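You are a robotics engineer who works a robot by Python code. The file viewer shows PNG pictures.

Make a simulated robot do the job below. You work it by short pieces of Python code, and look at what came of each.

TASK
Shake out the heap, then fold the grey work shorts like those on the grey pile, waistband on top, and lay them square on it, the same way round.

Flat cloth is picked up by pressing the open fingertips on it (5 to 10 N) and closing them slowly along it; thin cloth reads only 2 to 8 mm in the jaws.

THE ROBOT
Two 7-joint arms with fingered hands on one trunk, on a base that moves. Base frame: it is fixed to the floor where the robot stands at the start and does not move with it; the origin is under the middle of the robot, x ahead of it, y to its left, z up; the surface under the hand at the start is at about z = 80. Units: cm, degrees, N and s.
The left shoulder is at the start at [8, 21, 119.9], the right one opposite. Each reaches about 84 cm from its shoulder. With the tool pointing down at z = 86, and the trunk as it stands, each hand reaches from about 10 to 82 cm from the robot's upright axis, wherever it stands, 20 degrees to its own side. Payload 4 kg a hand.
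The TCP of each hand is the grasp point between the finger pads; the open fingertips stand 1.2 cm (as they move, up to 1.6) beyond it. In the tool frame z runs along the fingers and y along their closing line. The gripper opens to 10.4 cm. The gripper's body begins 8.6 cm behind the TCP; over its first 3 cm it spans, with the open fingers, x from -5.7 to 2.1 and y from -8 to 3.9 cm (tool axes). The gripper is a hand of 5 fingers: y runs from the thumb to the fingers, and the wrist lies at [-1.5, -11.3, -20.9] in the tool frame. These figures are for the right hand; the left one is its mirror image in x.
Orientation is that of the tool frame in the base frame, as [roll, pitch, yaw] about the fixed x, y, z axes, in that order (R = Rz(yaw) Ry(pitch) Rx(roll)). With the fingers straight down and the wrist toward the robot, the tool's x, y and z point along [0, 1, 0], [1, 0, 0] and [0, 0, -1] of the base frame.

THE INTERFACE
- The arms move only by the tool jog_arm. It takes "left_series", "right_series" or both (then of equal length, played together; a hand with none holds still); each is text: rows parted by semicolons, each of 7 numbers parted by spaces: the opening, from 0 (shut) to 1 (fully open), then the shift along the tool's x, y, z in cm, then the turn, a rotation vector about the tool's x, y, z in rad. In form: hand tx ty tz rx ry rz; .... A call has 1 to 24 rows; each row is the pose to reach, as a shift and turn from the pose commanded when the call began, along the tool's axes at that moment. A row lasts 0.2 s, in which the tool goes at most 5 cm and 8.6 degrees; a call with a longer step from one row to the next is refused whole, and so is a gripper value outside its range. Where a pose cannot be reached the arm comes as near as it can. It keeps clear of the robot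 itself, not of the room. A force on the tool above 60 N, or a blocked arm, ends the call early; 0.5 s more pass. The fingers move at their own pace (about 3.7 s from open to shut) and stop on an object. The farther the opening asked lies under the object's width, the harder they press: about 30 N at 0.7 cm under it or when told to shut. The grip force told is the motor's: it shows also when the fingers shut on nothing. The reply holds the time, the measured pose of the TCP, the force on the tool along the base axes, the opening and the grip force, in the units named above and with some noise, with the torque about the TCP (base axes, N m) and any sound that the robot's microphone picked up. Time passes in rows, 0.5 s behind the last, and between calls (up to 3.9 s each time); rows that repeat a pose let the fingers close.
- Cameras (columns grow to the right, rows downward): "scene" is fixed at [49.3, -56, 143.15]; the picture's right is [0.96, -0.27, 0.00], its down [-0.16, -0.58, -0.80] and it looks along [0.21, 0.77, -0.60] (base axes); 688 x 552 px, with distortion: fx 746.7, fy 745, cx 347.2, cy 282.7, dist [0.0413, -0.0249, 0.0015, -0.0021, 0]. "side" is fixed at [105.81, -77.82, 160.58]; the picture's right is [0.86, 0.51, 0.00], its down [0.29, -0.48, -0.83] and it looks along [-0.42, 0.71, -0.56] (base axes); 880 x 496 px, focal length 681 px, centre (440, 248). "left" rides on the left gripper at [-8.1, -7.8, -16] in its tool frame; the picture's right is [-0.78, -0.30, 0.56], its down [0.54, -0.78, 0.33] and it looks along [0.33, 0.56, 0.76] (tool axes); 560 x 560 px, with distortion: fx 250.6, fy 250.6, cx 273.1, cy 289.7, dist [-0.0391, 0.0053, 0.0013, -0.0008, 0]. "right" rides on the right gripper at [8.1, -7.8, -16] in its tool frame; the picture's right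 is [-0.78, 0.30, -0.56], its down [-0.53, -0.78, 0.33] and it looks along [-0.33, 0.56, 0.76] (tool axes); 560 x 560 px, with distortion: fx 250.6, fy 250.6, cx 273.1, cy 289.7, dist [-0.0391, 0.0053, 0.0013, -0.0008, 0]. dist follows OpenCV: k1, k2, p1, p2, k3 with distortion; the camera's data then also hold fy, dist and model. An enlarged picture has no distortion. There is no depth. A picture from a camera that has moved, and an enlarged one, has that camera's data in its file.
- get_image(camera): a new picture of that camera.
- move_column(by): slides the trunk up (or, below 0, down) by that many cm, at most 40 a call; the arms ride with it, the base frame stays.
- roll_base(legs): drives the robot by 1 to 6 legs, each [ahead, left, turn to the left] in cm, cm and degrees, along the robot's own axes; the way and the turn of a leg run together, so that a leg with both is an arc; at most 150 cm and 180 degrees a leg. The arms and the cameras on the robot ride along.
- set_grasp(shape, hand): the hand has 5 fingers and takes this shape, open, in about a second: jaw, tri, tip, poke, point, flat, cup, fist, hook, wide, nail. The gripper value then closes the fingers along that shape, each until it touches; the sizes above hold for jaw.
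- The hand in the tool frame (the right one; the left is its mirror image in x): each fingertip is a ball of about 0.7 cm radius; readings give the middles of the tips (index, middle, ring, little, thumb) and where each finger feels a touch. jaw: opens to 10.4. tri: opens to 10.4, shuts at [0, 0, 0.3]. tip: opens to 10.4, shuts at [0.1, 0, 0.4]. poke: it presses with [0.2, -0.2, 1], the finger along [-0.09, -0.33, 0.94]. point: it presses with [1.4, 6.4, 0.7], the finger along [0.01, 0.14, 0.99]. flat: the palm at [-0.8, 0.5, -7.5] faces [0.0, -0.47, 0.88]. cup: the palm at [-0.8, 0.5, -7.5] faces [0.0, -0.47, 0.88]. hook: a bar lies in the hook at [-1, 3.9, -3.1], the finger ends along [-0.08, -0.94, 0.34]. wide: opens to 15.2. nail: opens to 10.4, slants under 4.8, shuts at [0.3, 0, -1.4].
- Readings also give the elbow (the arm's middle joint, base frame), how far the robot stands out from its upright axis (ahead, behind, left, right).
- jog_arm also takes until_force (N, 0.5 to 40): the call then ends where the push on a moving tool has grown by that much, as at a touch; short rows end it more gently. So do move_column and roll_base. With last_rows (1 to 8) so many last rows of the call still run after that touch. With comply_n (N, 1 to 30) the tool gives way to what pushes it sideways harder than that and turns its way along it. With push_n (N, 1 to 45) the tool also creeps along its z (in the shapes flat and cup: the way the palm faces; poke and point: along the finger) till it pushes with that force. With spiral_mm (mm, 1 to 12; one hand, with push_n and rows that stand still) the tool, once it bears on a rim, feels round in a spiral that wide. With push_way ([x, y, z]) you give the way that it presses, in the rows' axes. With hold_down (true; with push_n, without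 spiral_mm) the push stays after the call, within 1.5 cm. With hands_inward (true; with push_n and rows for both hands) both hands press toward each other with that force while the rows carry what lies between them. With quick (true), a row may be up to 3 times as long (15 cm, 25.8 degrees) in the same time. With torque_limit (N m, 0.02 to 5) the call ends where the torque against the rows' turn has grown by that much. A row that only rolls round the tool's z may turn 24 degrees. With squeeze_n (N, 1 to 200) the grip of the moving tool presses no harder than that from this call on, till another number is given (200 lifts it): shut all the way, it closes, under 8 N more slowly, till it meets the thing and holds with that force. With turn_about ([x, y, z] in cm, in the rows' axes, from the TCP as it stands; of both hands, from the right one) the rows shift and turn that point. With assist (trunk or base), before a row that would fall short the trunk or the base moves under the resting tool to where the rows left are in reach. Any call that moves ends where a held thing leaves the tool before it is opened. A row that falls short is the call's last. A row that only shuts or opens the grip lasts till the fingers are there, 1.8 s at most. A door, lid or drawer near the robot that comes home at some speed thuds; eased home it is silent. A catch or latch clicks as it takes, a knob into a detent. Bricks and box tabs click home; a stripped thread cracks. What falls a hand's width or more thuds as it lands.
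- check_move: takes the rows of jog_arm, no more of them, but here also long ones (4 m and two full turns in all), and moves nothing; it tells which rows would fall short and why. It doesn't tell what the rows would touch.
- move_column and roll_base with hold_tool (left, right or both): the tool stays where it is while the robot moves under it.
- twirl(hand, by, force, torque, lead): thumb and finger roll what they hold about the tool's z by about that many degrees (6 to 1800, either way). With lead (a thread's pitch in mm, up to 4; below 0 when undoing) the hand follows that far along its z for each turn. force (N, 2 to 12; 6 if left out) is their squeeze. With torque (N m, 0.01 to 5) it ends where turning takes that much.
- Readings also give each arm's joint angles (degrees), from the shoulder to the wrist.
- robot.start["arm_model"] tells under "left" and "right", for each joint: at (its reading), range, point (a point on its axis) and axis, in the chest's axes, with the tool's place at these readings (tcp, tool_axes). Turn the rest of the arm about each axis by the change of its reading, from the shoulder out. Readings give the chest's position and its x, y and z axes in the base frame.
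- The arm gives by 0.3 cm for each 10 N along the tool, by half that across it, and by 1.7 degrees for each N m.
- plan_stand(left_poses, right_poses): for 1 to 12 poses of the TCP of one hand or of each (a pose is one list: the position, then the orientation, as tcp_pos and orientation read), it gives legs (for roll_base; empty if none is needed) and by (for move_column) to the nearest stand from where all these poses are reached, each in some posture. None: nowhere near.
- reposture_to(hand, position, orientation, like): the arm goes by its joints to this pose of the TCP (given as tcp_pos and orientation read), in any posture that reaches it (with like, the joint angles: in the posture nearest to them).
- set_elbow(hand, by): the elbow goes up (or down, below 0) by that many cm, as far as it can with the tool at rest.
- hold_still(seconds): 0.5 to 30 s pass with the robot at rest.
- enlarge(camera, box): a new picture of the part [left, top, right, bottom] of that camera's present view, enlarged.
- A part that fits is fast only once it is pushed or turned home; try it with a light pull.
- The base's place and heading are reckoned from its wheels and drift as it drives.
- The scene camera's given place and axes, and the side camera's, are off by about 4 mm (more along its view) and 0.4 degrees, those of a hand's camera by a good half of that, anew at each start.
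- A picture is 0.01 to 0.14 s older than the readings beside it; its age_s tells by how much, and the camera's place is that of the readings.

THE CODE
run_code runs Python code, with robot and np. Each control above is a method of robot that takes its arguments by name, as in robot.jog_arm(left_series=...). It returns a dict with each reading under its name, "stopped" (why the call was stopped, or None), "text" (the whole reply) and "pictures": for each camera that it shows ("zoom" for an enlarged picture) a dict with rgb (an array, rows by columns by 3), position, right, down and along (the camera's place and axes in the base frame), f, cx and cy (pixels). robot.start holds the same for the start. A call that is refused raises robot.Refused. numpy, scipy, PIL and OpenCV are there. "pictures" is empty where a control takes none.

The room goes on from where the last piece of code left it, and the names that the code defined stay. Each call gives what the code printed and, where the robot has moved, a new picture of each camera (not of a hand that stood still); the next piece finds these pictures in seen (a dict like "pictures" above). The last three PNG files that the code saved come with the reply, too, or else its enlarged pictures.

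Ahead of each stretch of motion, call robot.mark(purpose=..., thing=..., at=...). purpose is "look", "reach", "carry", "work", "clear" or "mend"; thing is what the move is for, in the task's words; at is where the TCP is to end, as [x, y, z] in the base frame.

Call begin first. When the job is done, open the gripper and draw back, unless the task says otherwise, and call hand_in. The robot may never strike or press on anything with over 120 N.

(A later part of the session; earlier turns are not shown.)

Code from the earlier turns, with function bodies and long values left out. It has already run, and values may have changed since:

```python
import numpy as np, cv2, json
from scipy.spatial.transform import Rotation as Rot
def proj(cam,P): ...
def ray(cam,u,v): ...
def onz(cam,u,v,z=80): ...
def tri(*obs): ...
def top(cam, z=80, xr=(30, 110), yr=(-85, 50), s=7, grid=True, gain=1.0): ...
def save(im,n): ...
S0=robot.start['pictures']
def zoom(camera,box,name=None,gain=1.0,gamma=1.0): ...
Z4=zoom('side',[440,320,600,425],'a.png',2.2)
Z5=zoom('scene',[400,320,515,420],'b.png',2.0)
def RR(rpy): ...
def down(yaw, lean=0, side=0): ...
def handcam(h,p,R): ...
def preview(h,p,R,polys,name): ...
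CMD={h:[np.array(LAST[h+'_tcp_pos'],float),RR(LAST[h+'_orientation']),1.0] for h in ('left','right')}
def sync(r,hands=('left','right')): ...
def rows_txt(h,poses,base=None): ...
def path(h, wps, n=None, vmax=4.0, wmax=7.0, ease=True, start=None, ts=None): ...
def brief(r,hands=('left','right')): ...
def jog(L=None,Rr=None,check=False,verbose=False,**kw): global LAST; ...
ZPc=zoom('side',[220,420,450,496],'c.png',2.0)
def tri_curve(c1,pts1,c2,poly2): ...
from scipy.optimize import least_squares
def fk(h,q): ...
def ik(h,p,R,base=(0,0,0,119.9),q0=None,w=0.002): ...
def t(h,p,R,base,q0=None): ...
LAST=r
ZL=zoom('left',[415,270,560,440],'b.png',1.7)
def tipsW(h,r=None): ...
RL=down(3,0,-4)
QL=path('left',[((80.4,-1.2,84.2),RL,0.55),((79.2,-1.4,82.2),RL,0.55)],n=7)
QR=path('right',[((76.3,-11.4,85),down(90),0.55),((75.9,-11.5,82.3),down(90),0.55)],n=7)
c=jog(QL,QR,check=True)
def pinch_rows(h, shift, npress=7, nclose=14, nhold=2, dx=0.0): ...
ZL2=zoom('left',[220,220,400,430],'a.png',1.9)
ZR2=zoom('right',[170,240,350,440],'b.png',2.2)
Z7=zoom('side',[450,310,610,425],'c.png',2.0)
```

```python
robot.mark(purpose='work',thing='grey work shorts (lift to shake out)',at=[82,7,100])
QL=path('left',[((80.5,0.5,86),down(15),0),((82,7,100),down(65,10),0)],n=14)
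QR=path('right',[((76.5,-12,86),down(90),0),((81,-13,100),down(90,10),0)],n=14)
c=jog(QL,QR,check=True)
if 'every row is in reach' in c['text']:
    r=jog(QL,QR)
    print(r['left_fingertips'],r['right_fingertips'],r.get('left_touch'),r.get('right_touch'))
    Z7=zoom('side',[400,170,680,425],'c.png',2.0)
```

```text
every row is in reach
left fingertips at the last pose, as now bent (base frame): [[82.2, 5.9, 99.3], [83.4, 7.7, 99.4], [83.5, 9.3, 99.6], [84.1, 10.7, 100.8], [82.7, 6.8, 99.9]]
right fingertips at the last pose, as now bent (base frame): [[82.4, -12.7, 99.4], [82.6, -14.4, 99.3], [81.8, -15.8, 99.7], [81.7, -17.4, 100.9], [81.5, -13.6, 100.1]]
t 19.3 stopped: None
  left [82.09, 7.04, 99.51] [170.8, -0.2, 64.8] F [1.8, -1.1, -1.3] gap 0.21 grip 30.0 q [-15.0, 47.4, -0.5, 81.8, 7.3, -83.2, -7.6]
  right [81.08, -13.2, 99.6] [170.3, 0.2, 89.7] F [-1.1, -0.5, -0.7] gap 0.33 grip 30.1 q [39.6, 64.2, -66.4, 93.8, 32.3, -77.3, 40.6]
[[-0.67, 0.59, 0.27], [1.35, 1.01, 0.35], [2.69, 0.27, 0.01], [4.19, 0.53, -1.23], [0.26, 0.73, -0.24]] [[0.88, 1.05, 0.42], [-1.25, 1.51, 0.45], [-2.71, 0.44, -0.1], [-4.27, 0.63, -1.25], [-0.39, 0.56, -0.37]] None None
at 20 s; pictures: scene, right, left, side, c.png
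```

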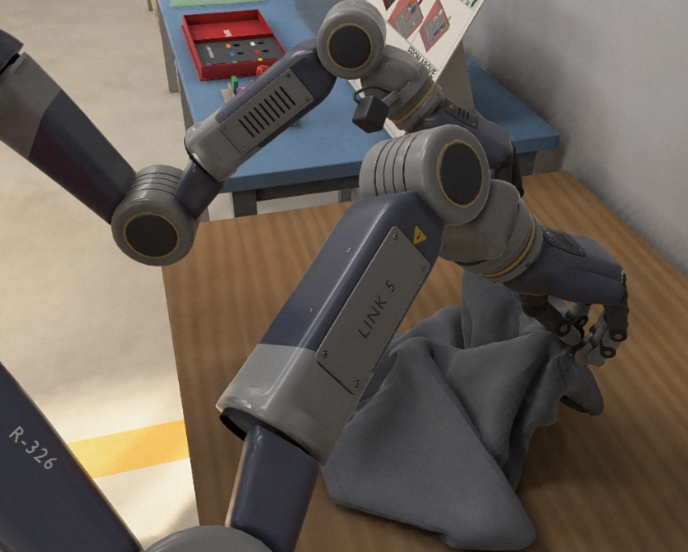

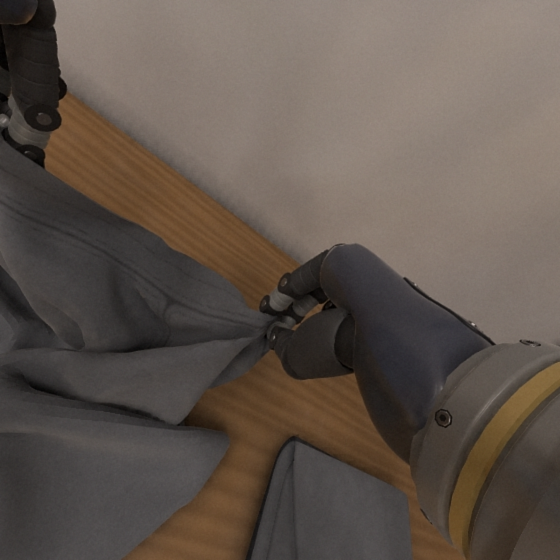

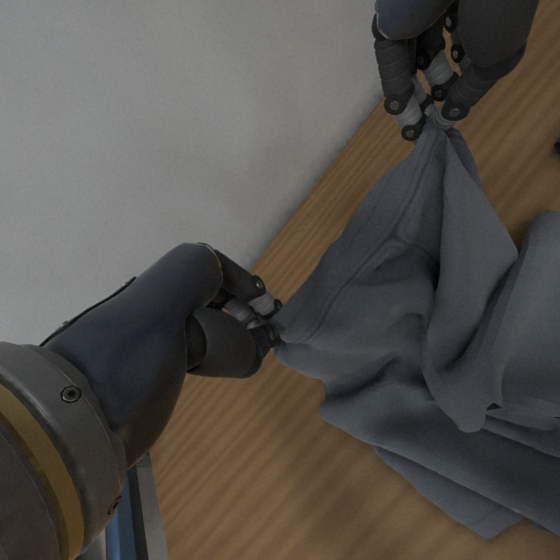

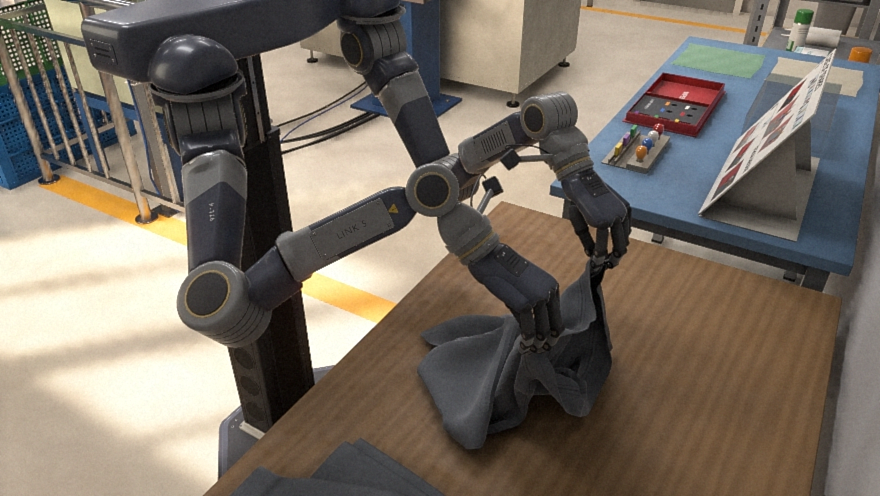

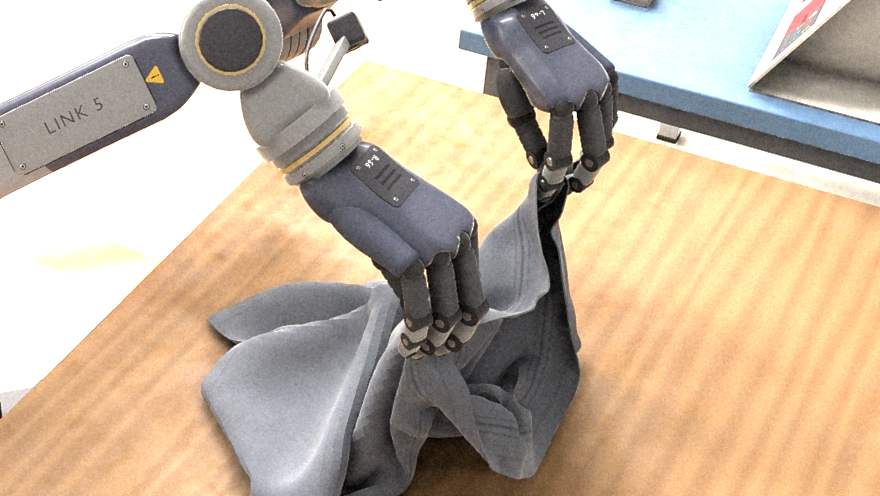

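```python
ZL2=zoom('left',[250,90,560,450],'a.png',2.2)
ZR2=zoom('right',[0,130,310,450],'b.png',2.4)
Z7=zoom('side',[480,240,650,425],'c.png',2.4,0.9)
```

```text
at 22 s; pictures: a.png, b.png, c.png
```

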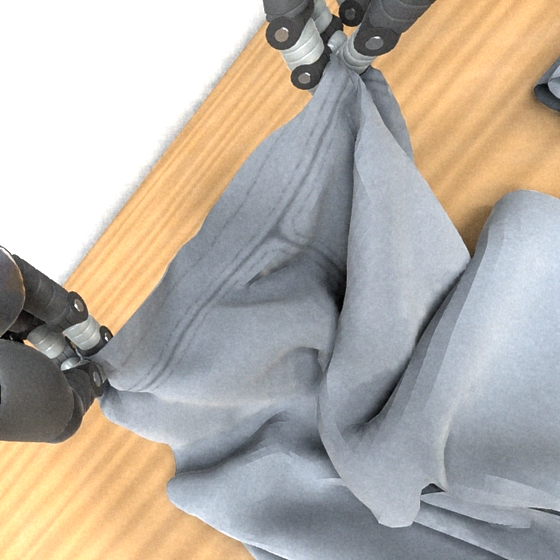

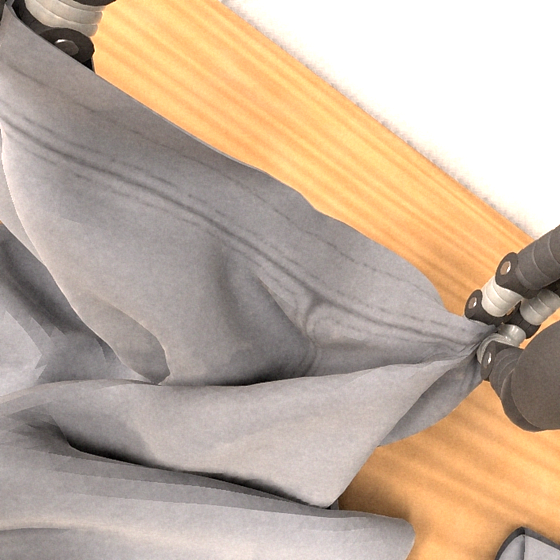

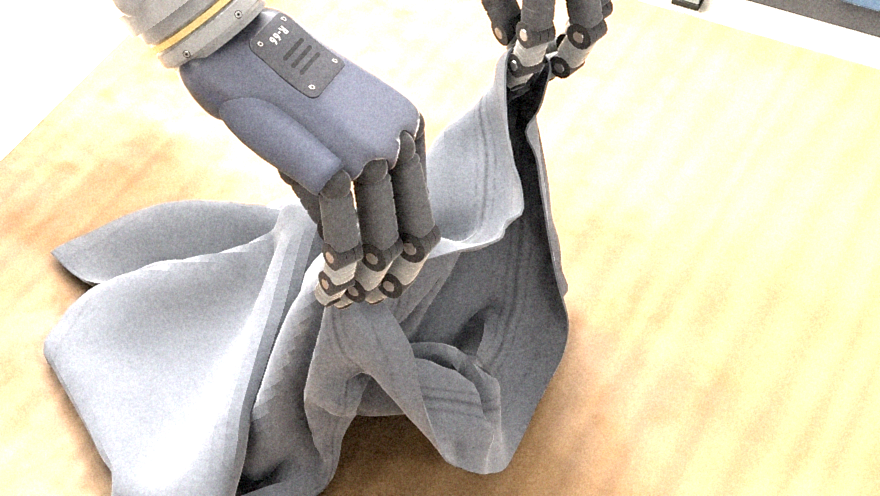

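```python
def enh(c,name,lo=None,hi=None):
    g=cv2.cvtColor(c['rgb'],cv2.COLOR_RGB2GRAY); g=cv2.GaussianBlur(g,(0,0),0.8)
    g=cv2.createCLAHE(3.0,(4,4)).apply(g); save(g,name)
Z8=zoom('side',[505,335,625,425]); enh(Z8,'a.png')
Z9=zoom('scene',[480,300,630,480]); enh(Z9,'b.png')
Z10=zoom('side',[550,245,640,355]); enh(Z10,'c.png')
print(tri((ZL2,279,237),(ZR2,305,300)), tri((ZL2,112,392),(S0['left'],0,0)) if 0 else '')
```

```text
(array([81.74, -5.5 , 95.53]), [0.01, 0.01])
at 22 s; pictures: a.png, b.png, c.png
```

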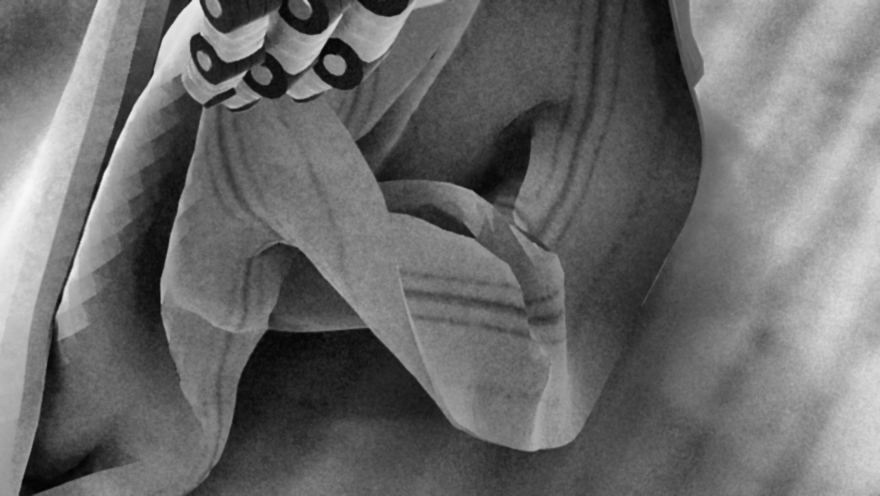

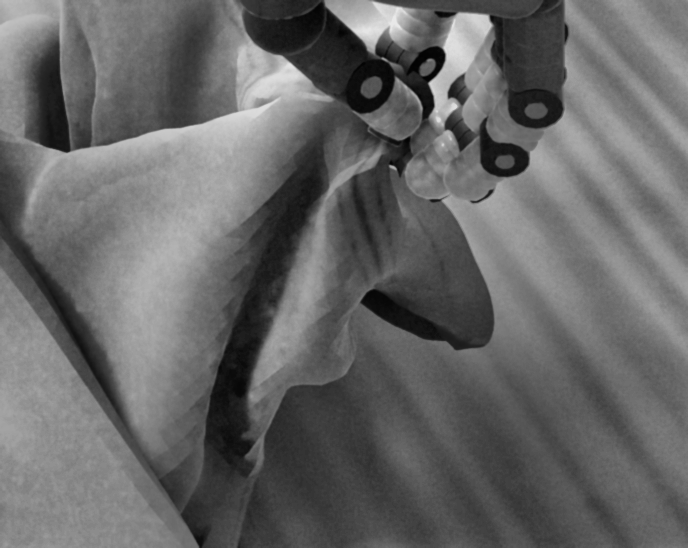

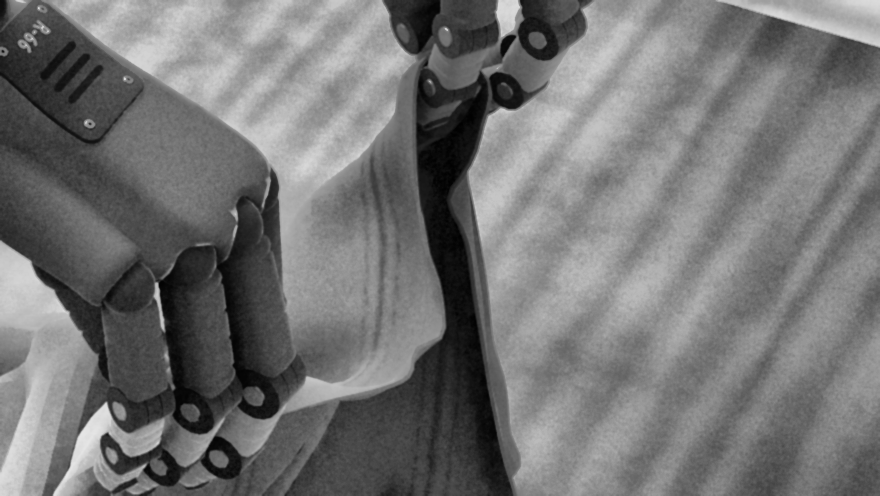

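```python
robot.mark(purpose='work',thing='grey work shorts (lift to shake out)',at=[74,20,135])
QL=path('left',[((79,14,116),down(85,28),0),((74,20,135),down(90,45),0)],n=16)
QR=path('right',[((79,-8,116),down(90,28),0),((74,-3,135),down(90,45),0)],n=16)
c=jog(QL,QR,check=True)
if 'every row is in reach' in c['text']:
    r=jog(QL,QR)
    Z7=zoom('side',[330,0,730,420],'c.png',1.8)
```

```text
every row is in reach
left fingertips at the last pose, as now bent (base frame): [[75.0, 19.1, 134.8], [75.3, 21.1, 135.1], [74.6, 22.5, 134.9], [73.9, 24.0, 135.9], [74.7, 20.0, 135.3]]
right fingertips at the last pose, as now bent (base frame): [[75.2, -2.2, 135.0], [75.6, -4.3, 135.3], [74.6, -5.8, 135.0], [73.8, -7.4, 135.9], [74.4, -3.5, 135.2]]
t 25.8 stopped: None
  left [74.4, 19.81, 134.65] [135.6, -0.4, 90.0] F [3.0, 0.5, -1.2] gap 0.18 grip 30.6 q [-9.8, 78.8, -1.2, 107.7, -10.2, -105.0, -0.4]
  right [74.28, -3.08, 134.59] [135.4, 0.0, 89.7] F [-0.8, -1.6, -3.4] gap 0.27 grip 29.3 q [21.6, 100.2, -46.7, 104.2, 28.3, -99.5, 52.9]
at 27 s; pictures: scene, right, left, side, c.png
```

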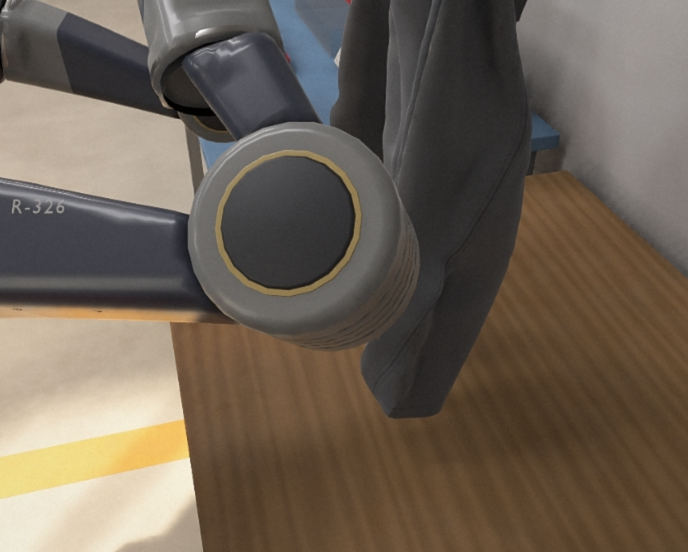

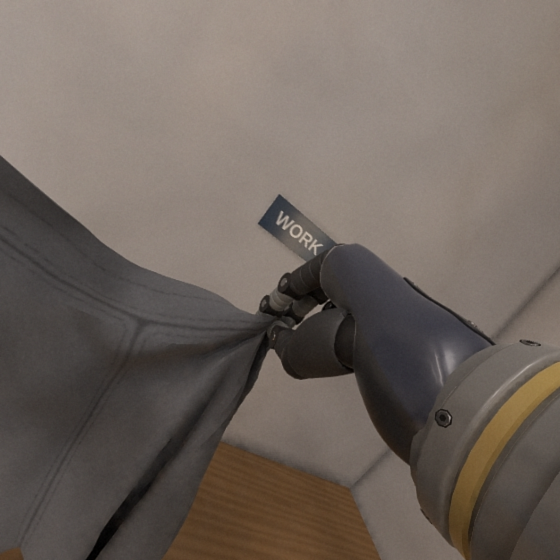

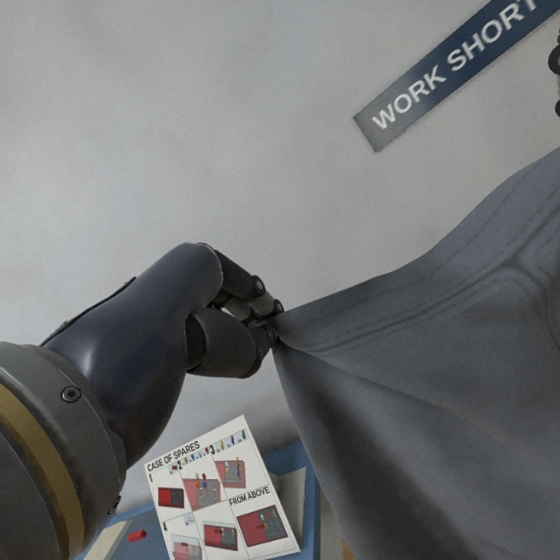

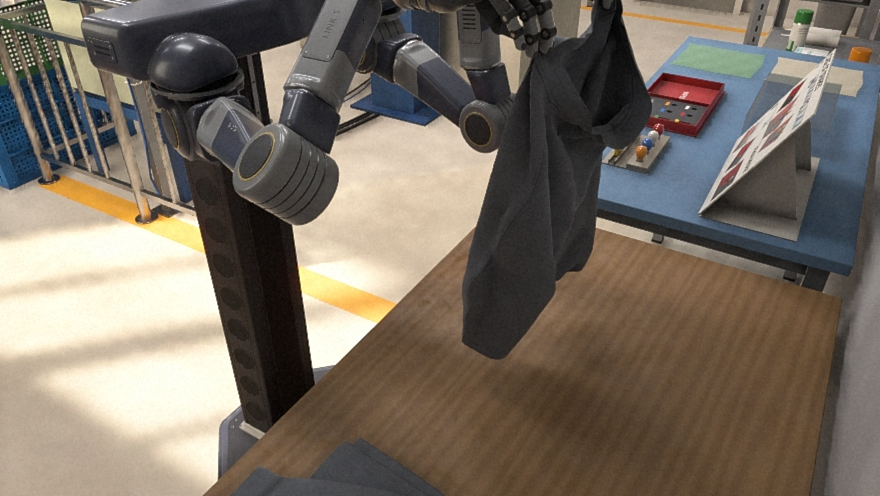

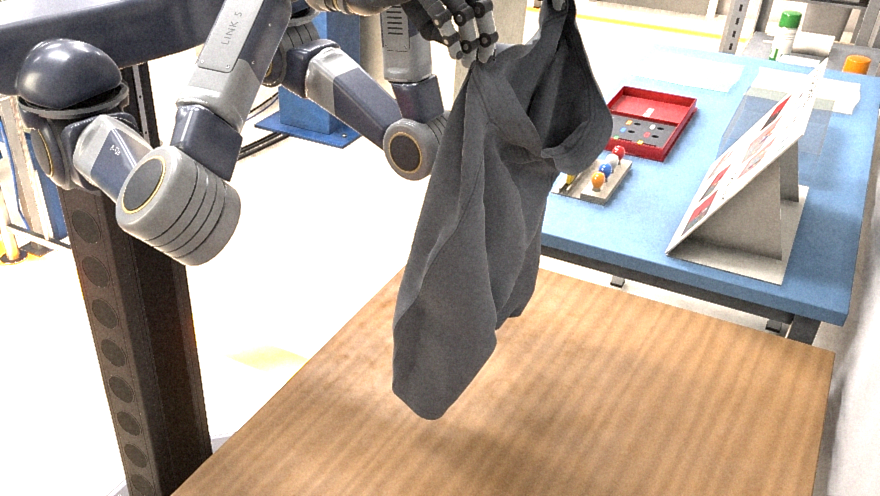

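```python
Z8=zoom('side',[480,0,680,180]); enh(Z8,'a.png')
Z9=zoom('scene',[300,0,580,430]); enh(Z9,'b.png')
Z10=zoom('side',[430,130,660,370]); enh(Z10,'c.png')
```

```text
at 33 s; pictures: a.png, b.png, c.png
```

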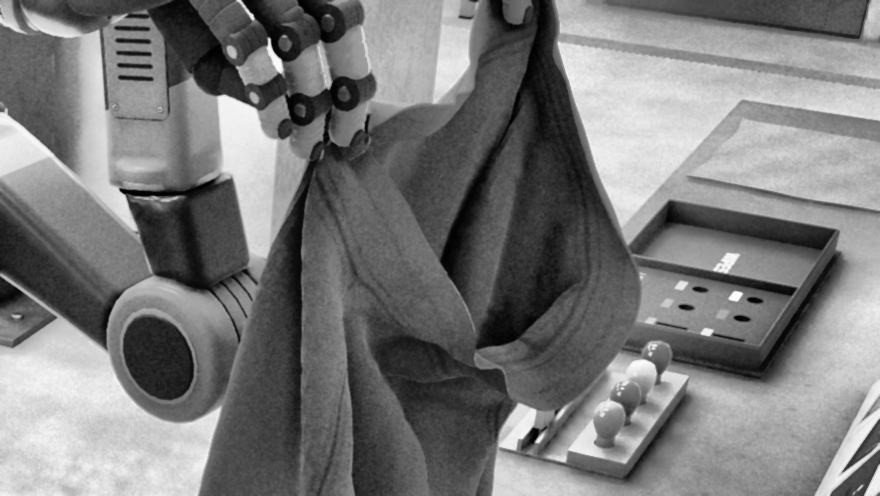

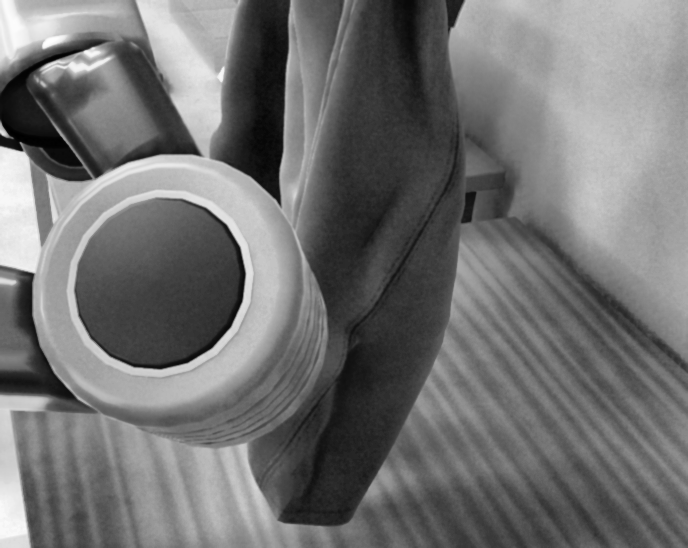

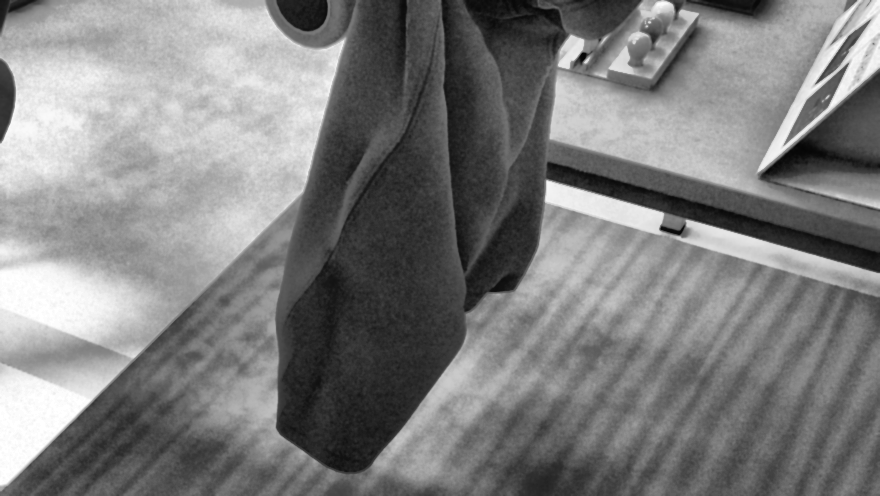

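```python
def rotx(a): return Rot.from_euler('x',a,degrees=True)
pl=CMD['left'][0].copy()
wps=[]
for a,lean in [(22,35),(44,22),(66,10)]:
    wps.append((pl+23*np.array([0,-np.cos(np.radians(a)),-np.sin(np.radians(a))]),rotx(a)*down(90,lean),0))
QR=path('right',wps,n=14)
print(wps[-1][0])
c=jog(None,QR,check=True)
if 'every row is in reach' in c['text']:
    robot.mark(purpose='mend',thing='grip on the waistband of the grey work shorts',at=list(map(float,wps[-1][0])))
    r=jog(None,QR)
    Z7=zoom('side',[430,0,730,300],'c.png',2.0)
```

```text
[ 74.          10.64505721 113.98845447]
every row is in reach
right fingertips at the last pose, as now bent (base frame): [[75.3, 11.1, 114.3], [75.8, 10.3, 112.2], [74.6, 9.4, 111.1], [74.7, 7.6, 110.2], [74.9, 9.9, 113.4]]
t 38.0 stopped: None
  left [74.37, 19.79, 134.57] [135.6, -0.4, 90.0] F [3.0, -0.1, -1.8] gap 0.18 grip 29.8 q [-9.9, 78.8, -1.3, 107.6, -10.2, -105.0, -0.4]
  right [74.26, 10.6, 113.61] [170.3, -66.2, 89.4] F [1.2, -1.1, -2.5] gap 0.21 grip 30.3 q [17.3, 45.6, -43.6, 107.3, 32.6, -61.2, 80.3]
at 39 s; pictures: scene, right, side, c.png
```

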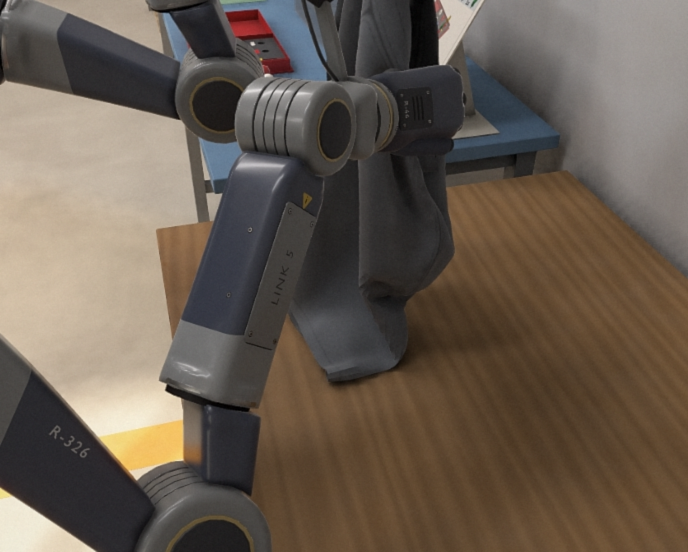

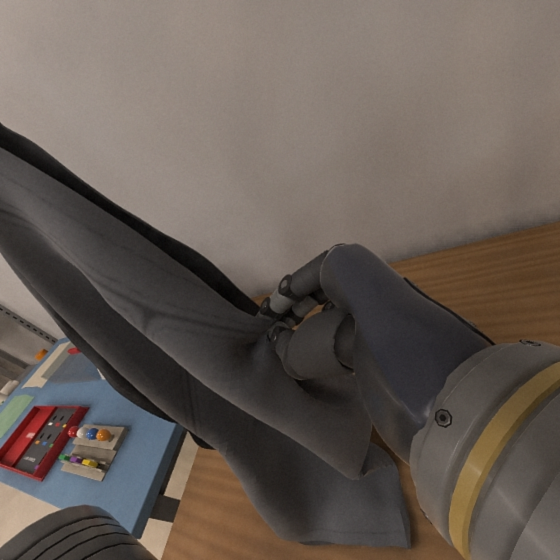

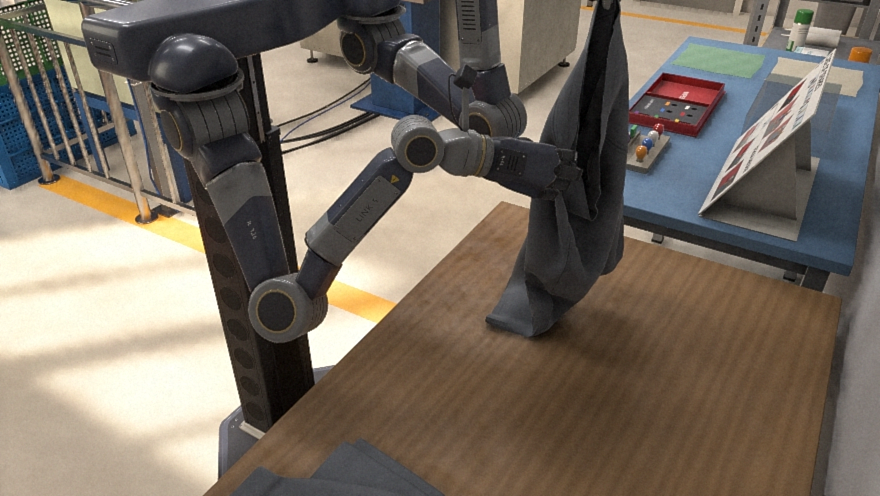

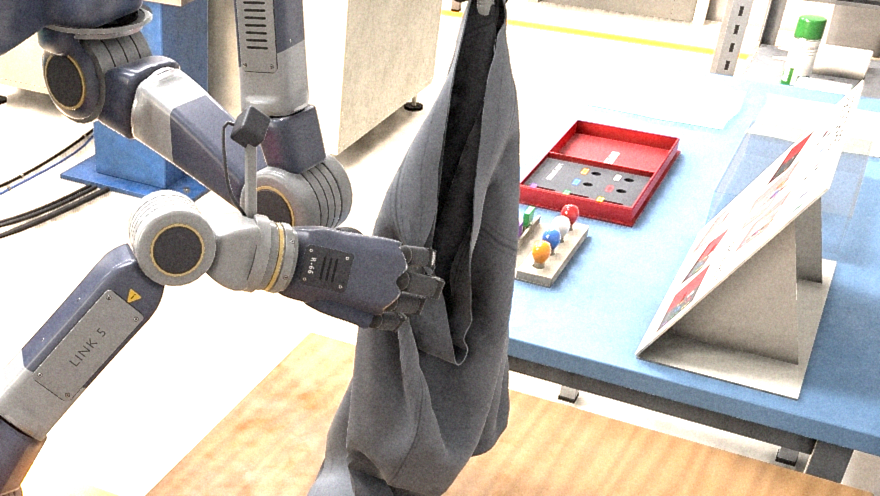

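```python
p,R,g=CMD['right']
QR=[(p,R,0.12),(p,R,0.25)]+[(p+R.apply([-1.0*f,0,-6*f]),R,0.25+0.4*f) for f in np.linspace(0.12,1,7)]
robot.mark(purpose='mend',thing='grip on the waistband of the grey work shorts',at=list(map(float,QR[-1][0])))
r=jog(None,QR)
Z7=zoom('side',[520,100,680,290]);enh(Z7,'a.png')
Z8=zoom('scene',[340,60,520,300]);enh(Z8,'b.png')
Z9=zoom('right',[100,230,380,510]);enh(Z9,'c.png')
```

```text
t 41.9 stopped: None
  left [74.36, 19.75, 134.58] [135.6, -0.4, 90.0] F [2.1, 0.8, -1.7] gap 0.18 grip 30.0 q [-9.9, 79.0, -1.3, 107.5, -10.2, -105.0, -0.4]
  right [73.16, 4.72, 115.08] [170.3, -66.2, 89.4] F [1.7, 1.1, -1.3] gap 6.69 grip 0.0 q [26.9, 45.3, -41.2, 112.2, 42.9, -65.5, 74.3]
at 44 s; pictures: scene, right, side, a.png, b.png, c.png
```

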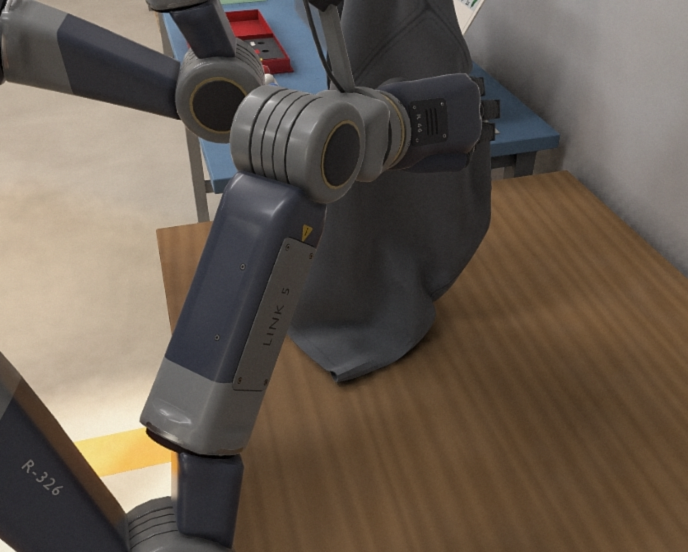

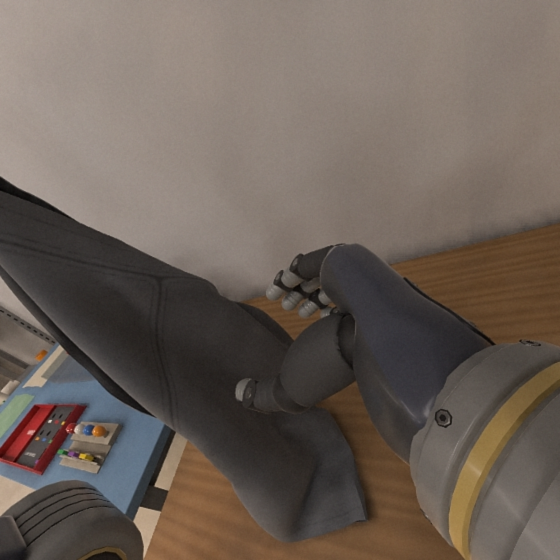

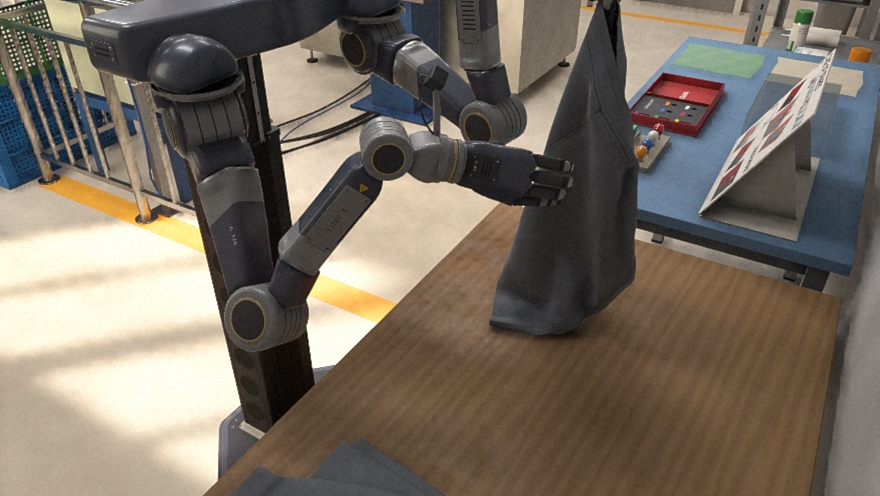

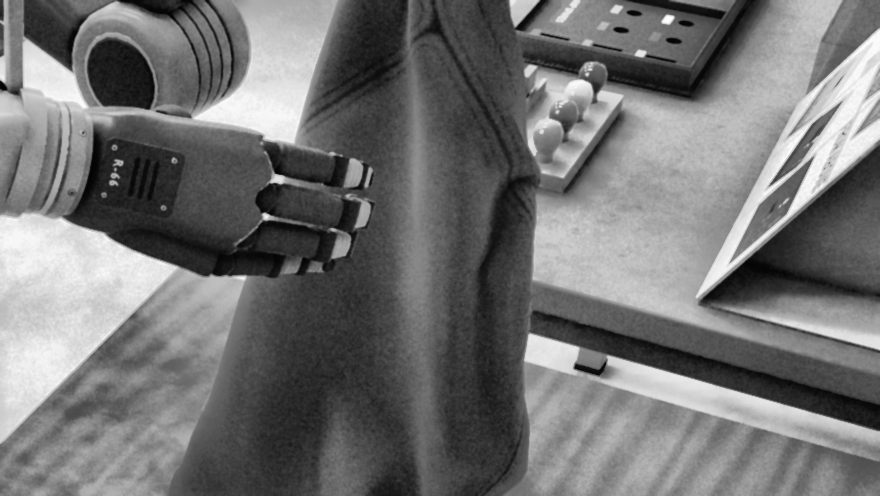

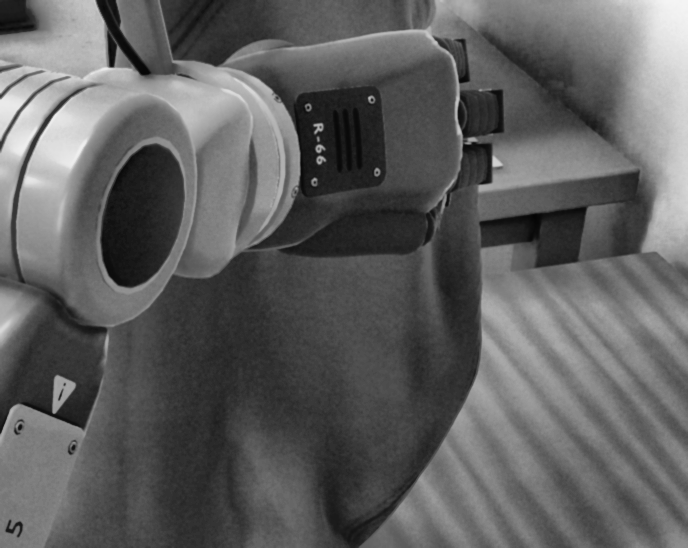

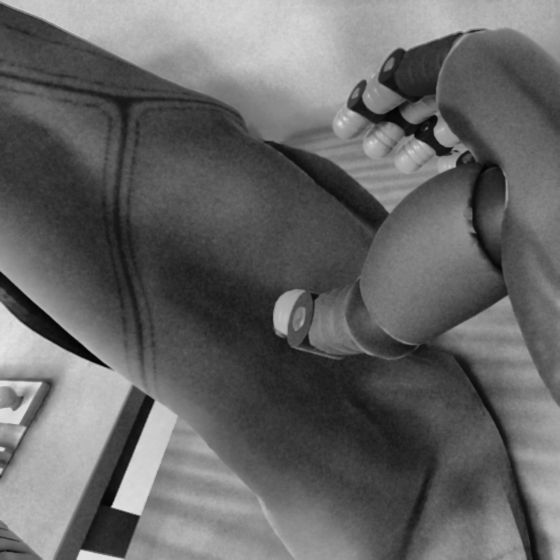

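```python
Z7=zoom('side',[560,0,680,230]);enh(Z7,'a.png')
Z8=zoom('scene',[400,0,520,130]);enh(Z8,'b.png')
Z9=robot.get_image(camera='left')['pictures']['left'];enh(Z9,'c.png')
```

```text
at 47 s; pictures: a.png, b.png, c.png
```

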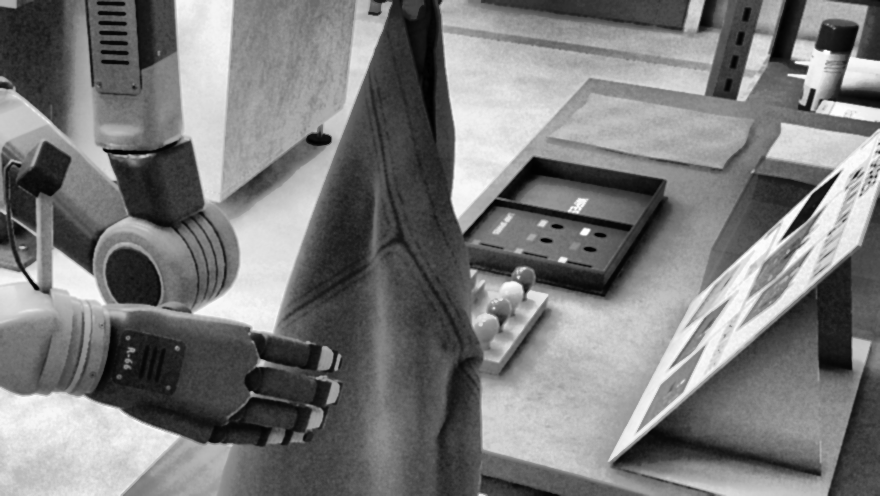

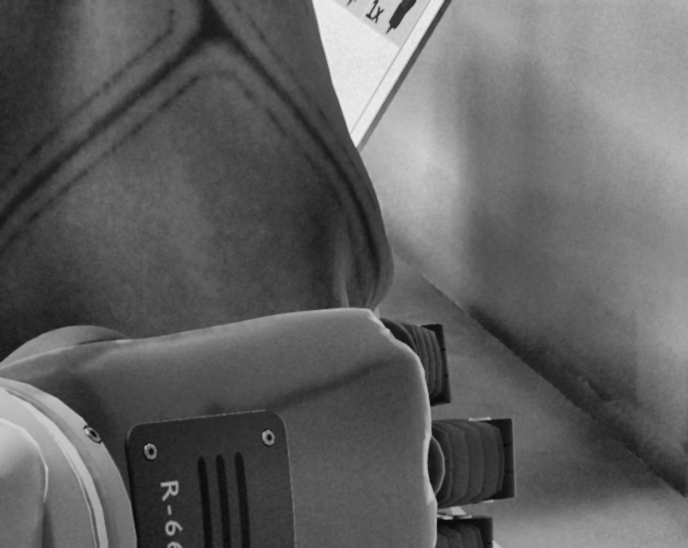

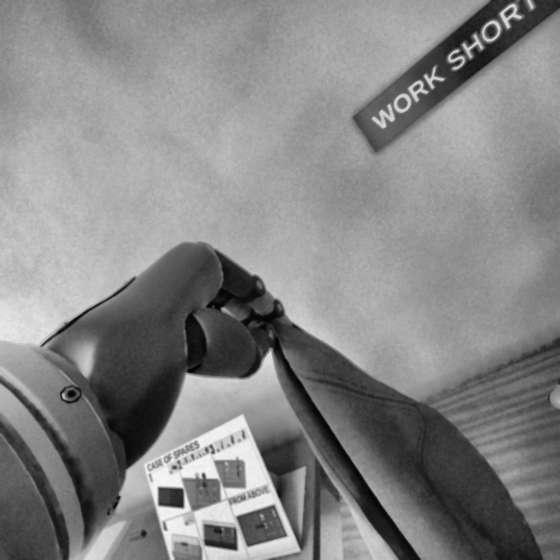

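```python
tc=onz(S0['left'],251,487,80);print(tc)
obs={'side':[(Z4,(575,279),(79.77,-1.41,81.32)),(Z4,(412,235),(75.22,-5.81,84.14)),(ZPc,(157,381),(53.0,-38.5,83.0)),(ZPc,(480,286),(60.1,-29,82.7)),(S0['side'],(502,202),tc)],
     'scene':[(Z5,(441,429),(79.77,-1.41,81.32)),(Z5,(328,500),(75.22,-5.81,84.14)),(S0['scene'],(157,229),tc)]}
CORR={}
def corr(c,x):
    c=dict(c);Rc=Rot.from_rotvec(np.radians(x[:3]))
    for k in ('right','down','along'): c[k]=Rc.apply(c[k])
    c['position']=c['position']+x[3:];return c
for nm,O in obs.items():
    def f(x):
        e=[]
        for c,uv,P in O:
            cc=corr(c,x);e+=list((proj(cc,np.array(P))-uv)/c['f']*np.linalg.norm(np.array(P)-c['position'])/0.15)
        return np.array(e+list(x[:3]/0.4)+list(x[3:]/0.45))
    s=least_squares(f,np.zeros(6));CORR[nm]=s.x;print(nm,s.x.round(2),(s.fun[:-6]*.15).round(2))
def fix(c):
    for nm in CORR:
        if np.linalg.norm(np.array(c['position'])-S0[nm]['position'])<0.01: return corr(c,CORR[nm])
    return c
def T3(*o): return tri(*[(fix(c),u,v) for c,u,v in o])
print('centre junction',T3((Z7,396,241),(Z8,212,30),(Z9,420,405)))
print('kink',T3((Z7,468,358),(Z8,383,290)))
print('far corner',T3((S0['scene'],566,170),(S0['side'],840,295)))
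b=(20,4.9,0,120)
for z in (135,143):
  for yaw in (0,20):
    for lean in (30,45,60):
        t('left',(72,18,z),down(yaw,lean),b,LAST['left_joint angles'])
```

```text
[47.08301172 47.30854965 80.        ]
side [ 0.05  0.44  0.04 -0.23 -0.06 -0.43] [ 0.09 -0.12 -0.26  0.39  0.12 -0.05  0.01 -0.07  0.01 -0.1 ]
scene [ 0.36  0.09 -0.16  0.03 -0.43  0.09] [ 0.   -0.24  0.04  0.33 -0.02 -0.08]
centre junction (array([ 77.39,  14.47, 120.69]), [0.1, 0.14, 0.06])
kink (array([ 83.17,  15.75, 113.08]), [0.39, 0.39])
far corner (array([117.86,  46.71,  80.56]), [0.26, 0.26])
left (72, 18, 135) (20, 4.9, 0, 120) err 0.00 [  17.  100.   -5.   41.   91. -115.  -44.] elbow [ 56.  35. 123.]
left (72, 18, 135) (20, 4.9, 0, 120) err 0.00 [  11.   90.   16.   49.   83. -115.  -41.] elbow [ 57.  31. 118.]
left (72, 18, 135) (20, 4.9, 0, 120) err 0.00 [   3.   85.   35.   56.   76. -115.  -41.] elbow [ 57.  26. 116.]
left (72, 18, 135) (20, 4.9, 0, 120) err 0.00 [  11.   93.    9.   63.   67. -115.  -28.] elbow [ 57.  31. 120.]
left (72, 18, 135) (20, 4.9, 0, 120) err 0.00 [   2.   86.   27.   73.   60. -115.  -31.] elbow [ 57.  26. 116.]
left (72, 18, 135) (20, 4.9, 0, 120) err 0.00 [  -8.   83.   46.   80.   54. -115.  -37.] elbow [ 57.  20. 115.]
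left (72, 18, 143) (20, 4.9, 0, 120) err 0.02 [  16.  120.  -10.   12.   93. -115.  -52.] elbow [ 53.  34. 134.]
left (72, 18, 143) (20, 4.9, 0, 120) err 0.00 [  11.  107.   23.   32.   73. -115.  -43.] elbow [ 56.  31. 127.]
left (72, 18, 143) (20, 4.9, 0, 120) err 0.00 [   2.  100.   43.   45.   64. -115.  -40.] elbow [ 57.  26. 124.]
left (72, 18, 143) (20, 4.9, 0, 120) err 0.00 [  10.  109.   13.   45.   60. -115.  -30.] elbow [ 56.  31. 128.]
left (72, 18, 143) (20, 4.9, 0, 120) err 0.00 [   2.  102.   31.   59.   51. -115.  -31.] elbow [ 57.  26. 124.]
left (72, 18, 143) (20, 4.9, 0, 120) err 0.00 [  -6.   96.   44.   70.   49. -113.  -34.] elbow [ 57.  22. 122.]
at 47 s; pictures: none, as the robot has not moved
```

```python
QL=path('left',[((72,23,141),down(5,45),0)],n=16)
c=jog(QL,None,check=True)
if 'every row is in reach' in c['text']:
    robot.mark(purpose='mend',thing='grey work shorts (bring the side seam round)',at=[72,23,141])
    r=jog(QL,None)
    Z7=zoom('side',[500,0,680,250]);enh(Z7,'a.png')
    Z8=zoom('scene',[320,0,520,200]);enh(Z8,'b.png')
    Z9=zoom('right',[0,130,340,470]);enh(Z9,'c.png')
```

```text
every row is in reach
left fingertips at the last pose, as now bent (base frame): [[71.8, 22.1, 140.8], [73.8, 21.8, 141.1], [75.1, 22.8, 140.9], [76.6, 23.7, 141.8], [72.8, 22.5, 141.4]]
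t 50.7 stopped: None
  left [72.46, 22.74, 140.64] [135.6, 0.6, 4.7] F [1.1, 2.5, -2.1] gap 0.18 grip 29.0 q [20.1, 101.6, 10.7, 37.9, 87.9, -113.2, -40.1]
  right [73.12, 4.82, 115.1] [170.3, -66.1, 89.4] F [2.5, 0.4, -0.2] gap 6.78 grip 0.2 q [27.0, 45.1, -41.3, 112.4, 42.8, -65.5, 74.2]
at 53 s; pictures: scene, left, side, a.png, b.png, c.png
```

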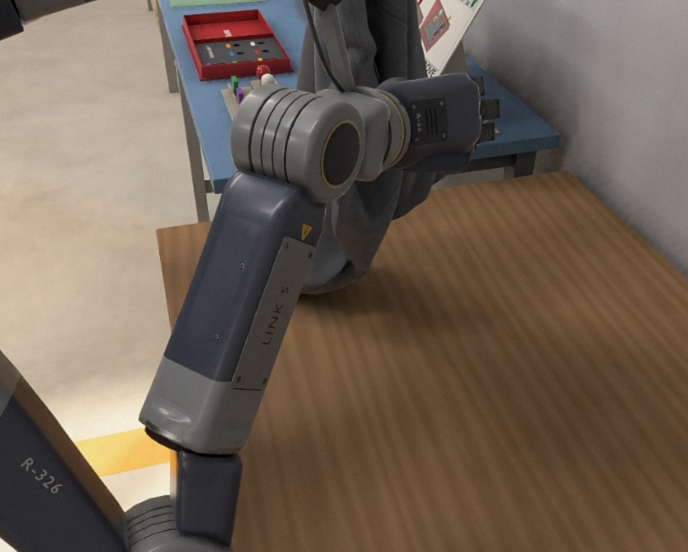

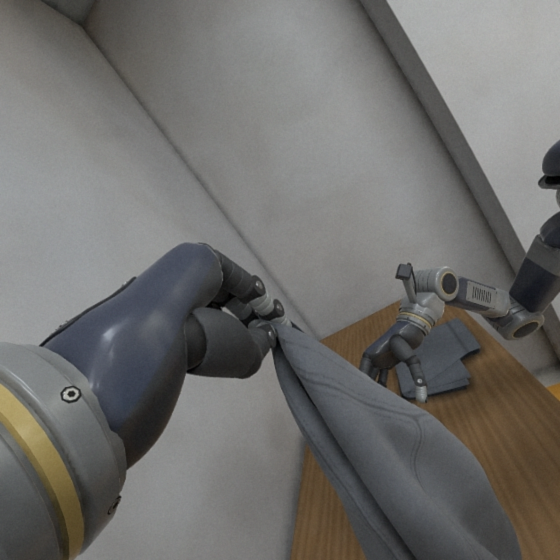

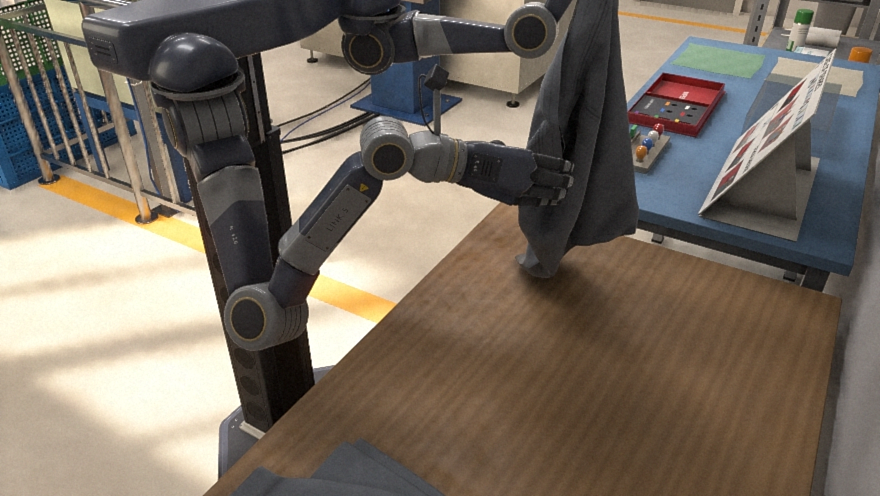

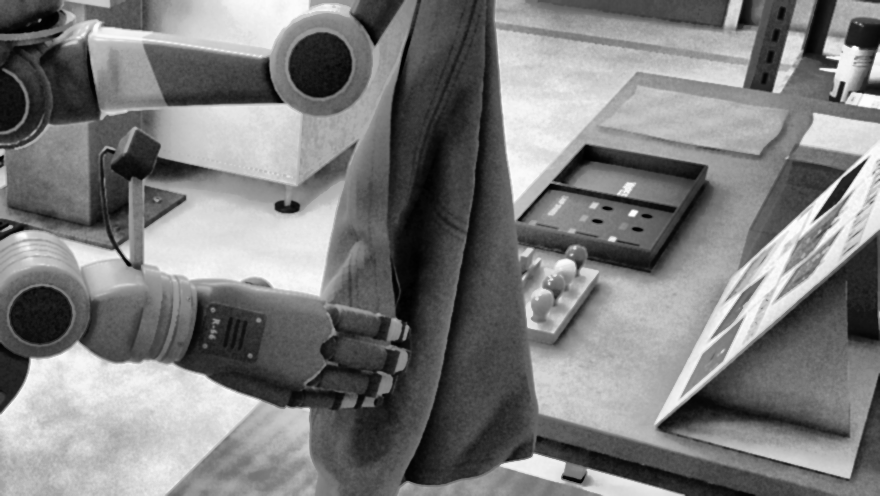

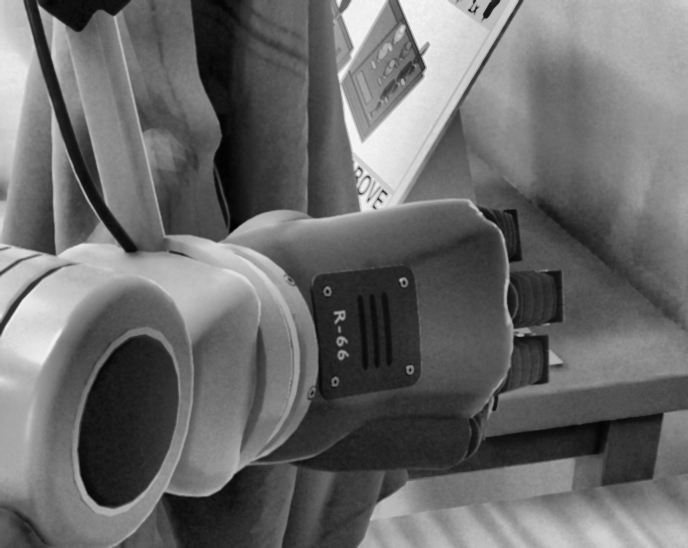

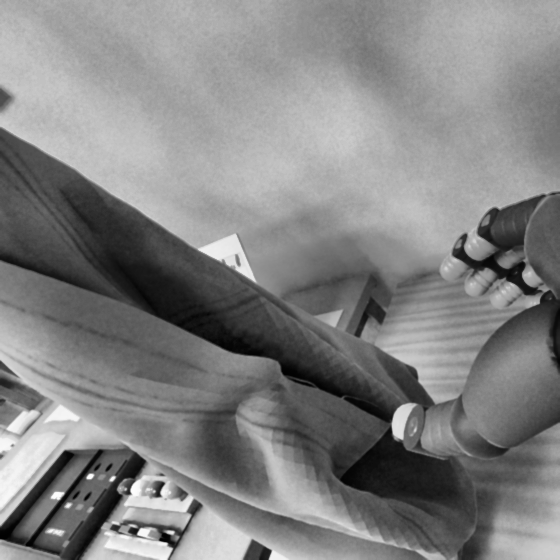

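```python
Z10=zoom('right',[120,320,270,470],'a.png',2.6)
Z9=zoom('right',[0,130,340,470]);enh(Z9,'c.png')
Z8=zoom('scene',[320,0,520,200]);enh(Z8,'b.png')
print('kink',T3((Z9,262,405),(Z8,165,150)), T3((Z9,278,368),(Z8,221,135)))
o,d=ray(Z9,392,425)
for s in range(24,40,2): print(s,(o+s*d).round(1),proj(fix(Z7),o+s*d).round(0),proj(fix(Z8),o+s*d).round(0))
```

```text
kink (array([ 69.19,  13.11, 117.25]), [0.23, 0.23]) (array([ 71.35,  13.54, 117.32]), [0.33, 0.33])
24 [ 70.5   9.8 111.3] [338. 337.] [219. 338.]
26 [ 71.2  11.1 109.9] [351. 349.] [225. 358.]
28 [ 71.8  12.3 108.5] [364. 361.] [231. 377.]
30 [ 72.5  13.5 107.1] [376. 372.] [237. 395.]
32 [ 73.2  14.8 105.6] [388. 383.] [242. 412.]
34 [ 73.8  16.  104.2] [400. 394.] [248. 428.]
36 [ 74.5  17.2 102.8] [411. 404.] [253. 444.]
38 [ 75.2  18.5 101.3] [422. 414.] [258. 459.]
at 57 s; pictures: a.png, c.png, b.png
```

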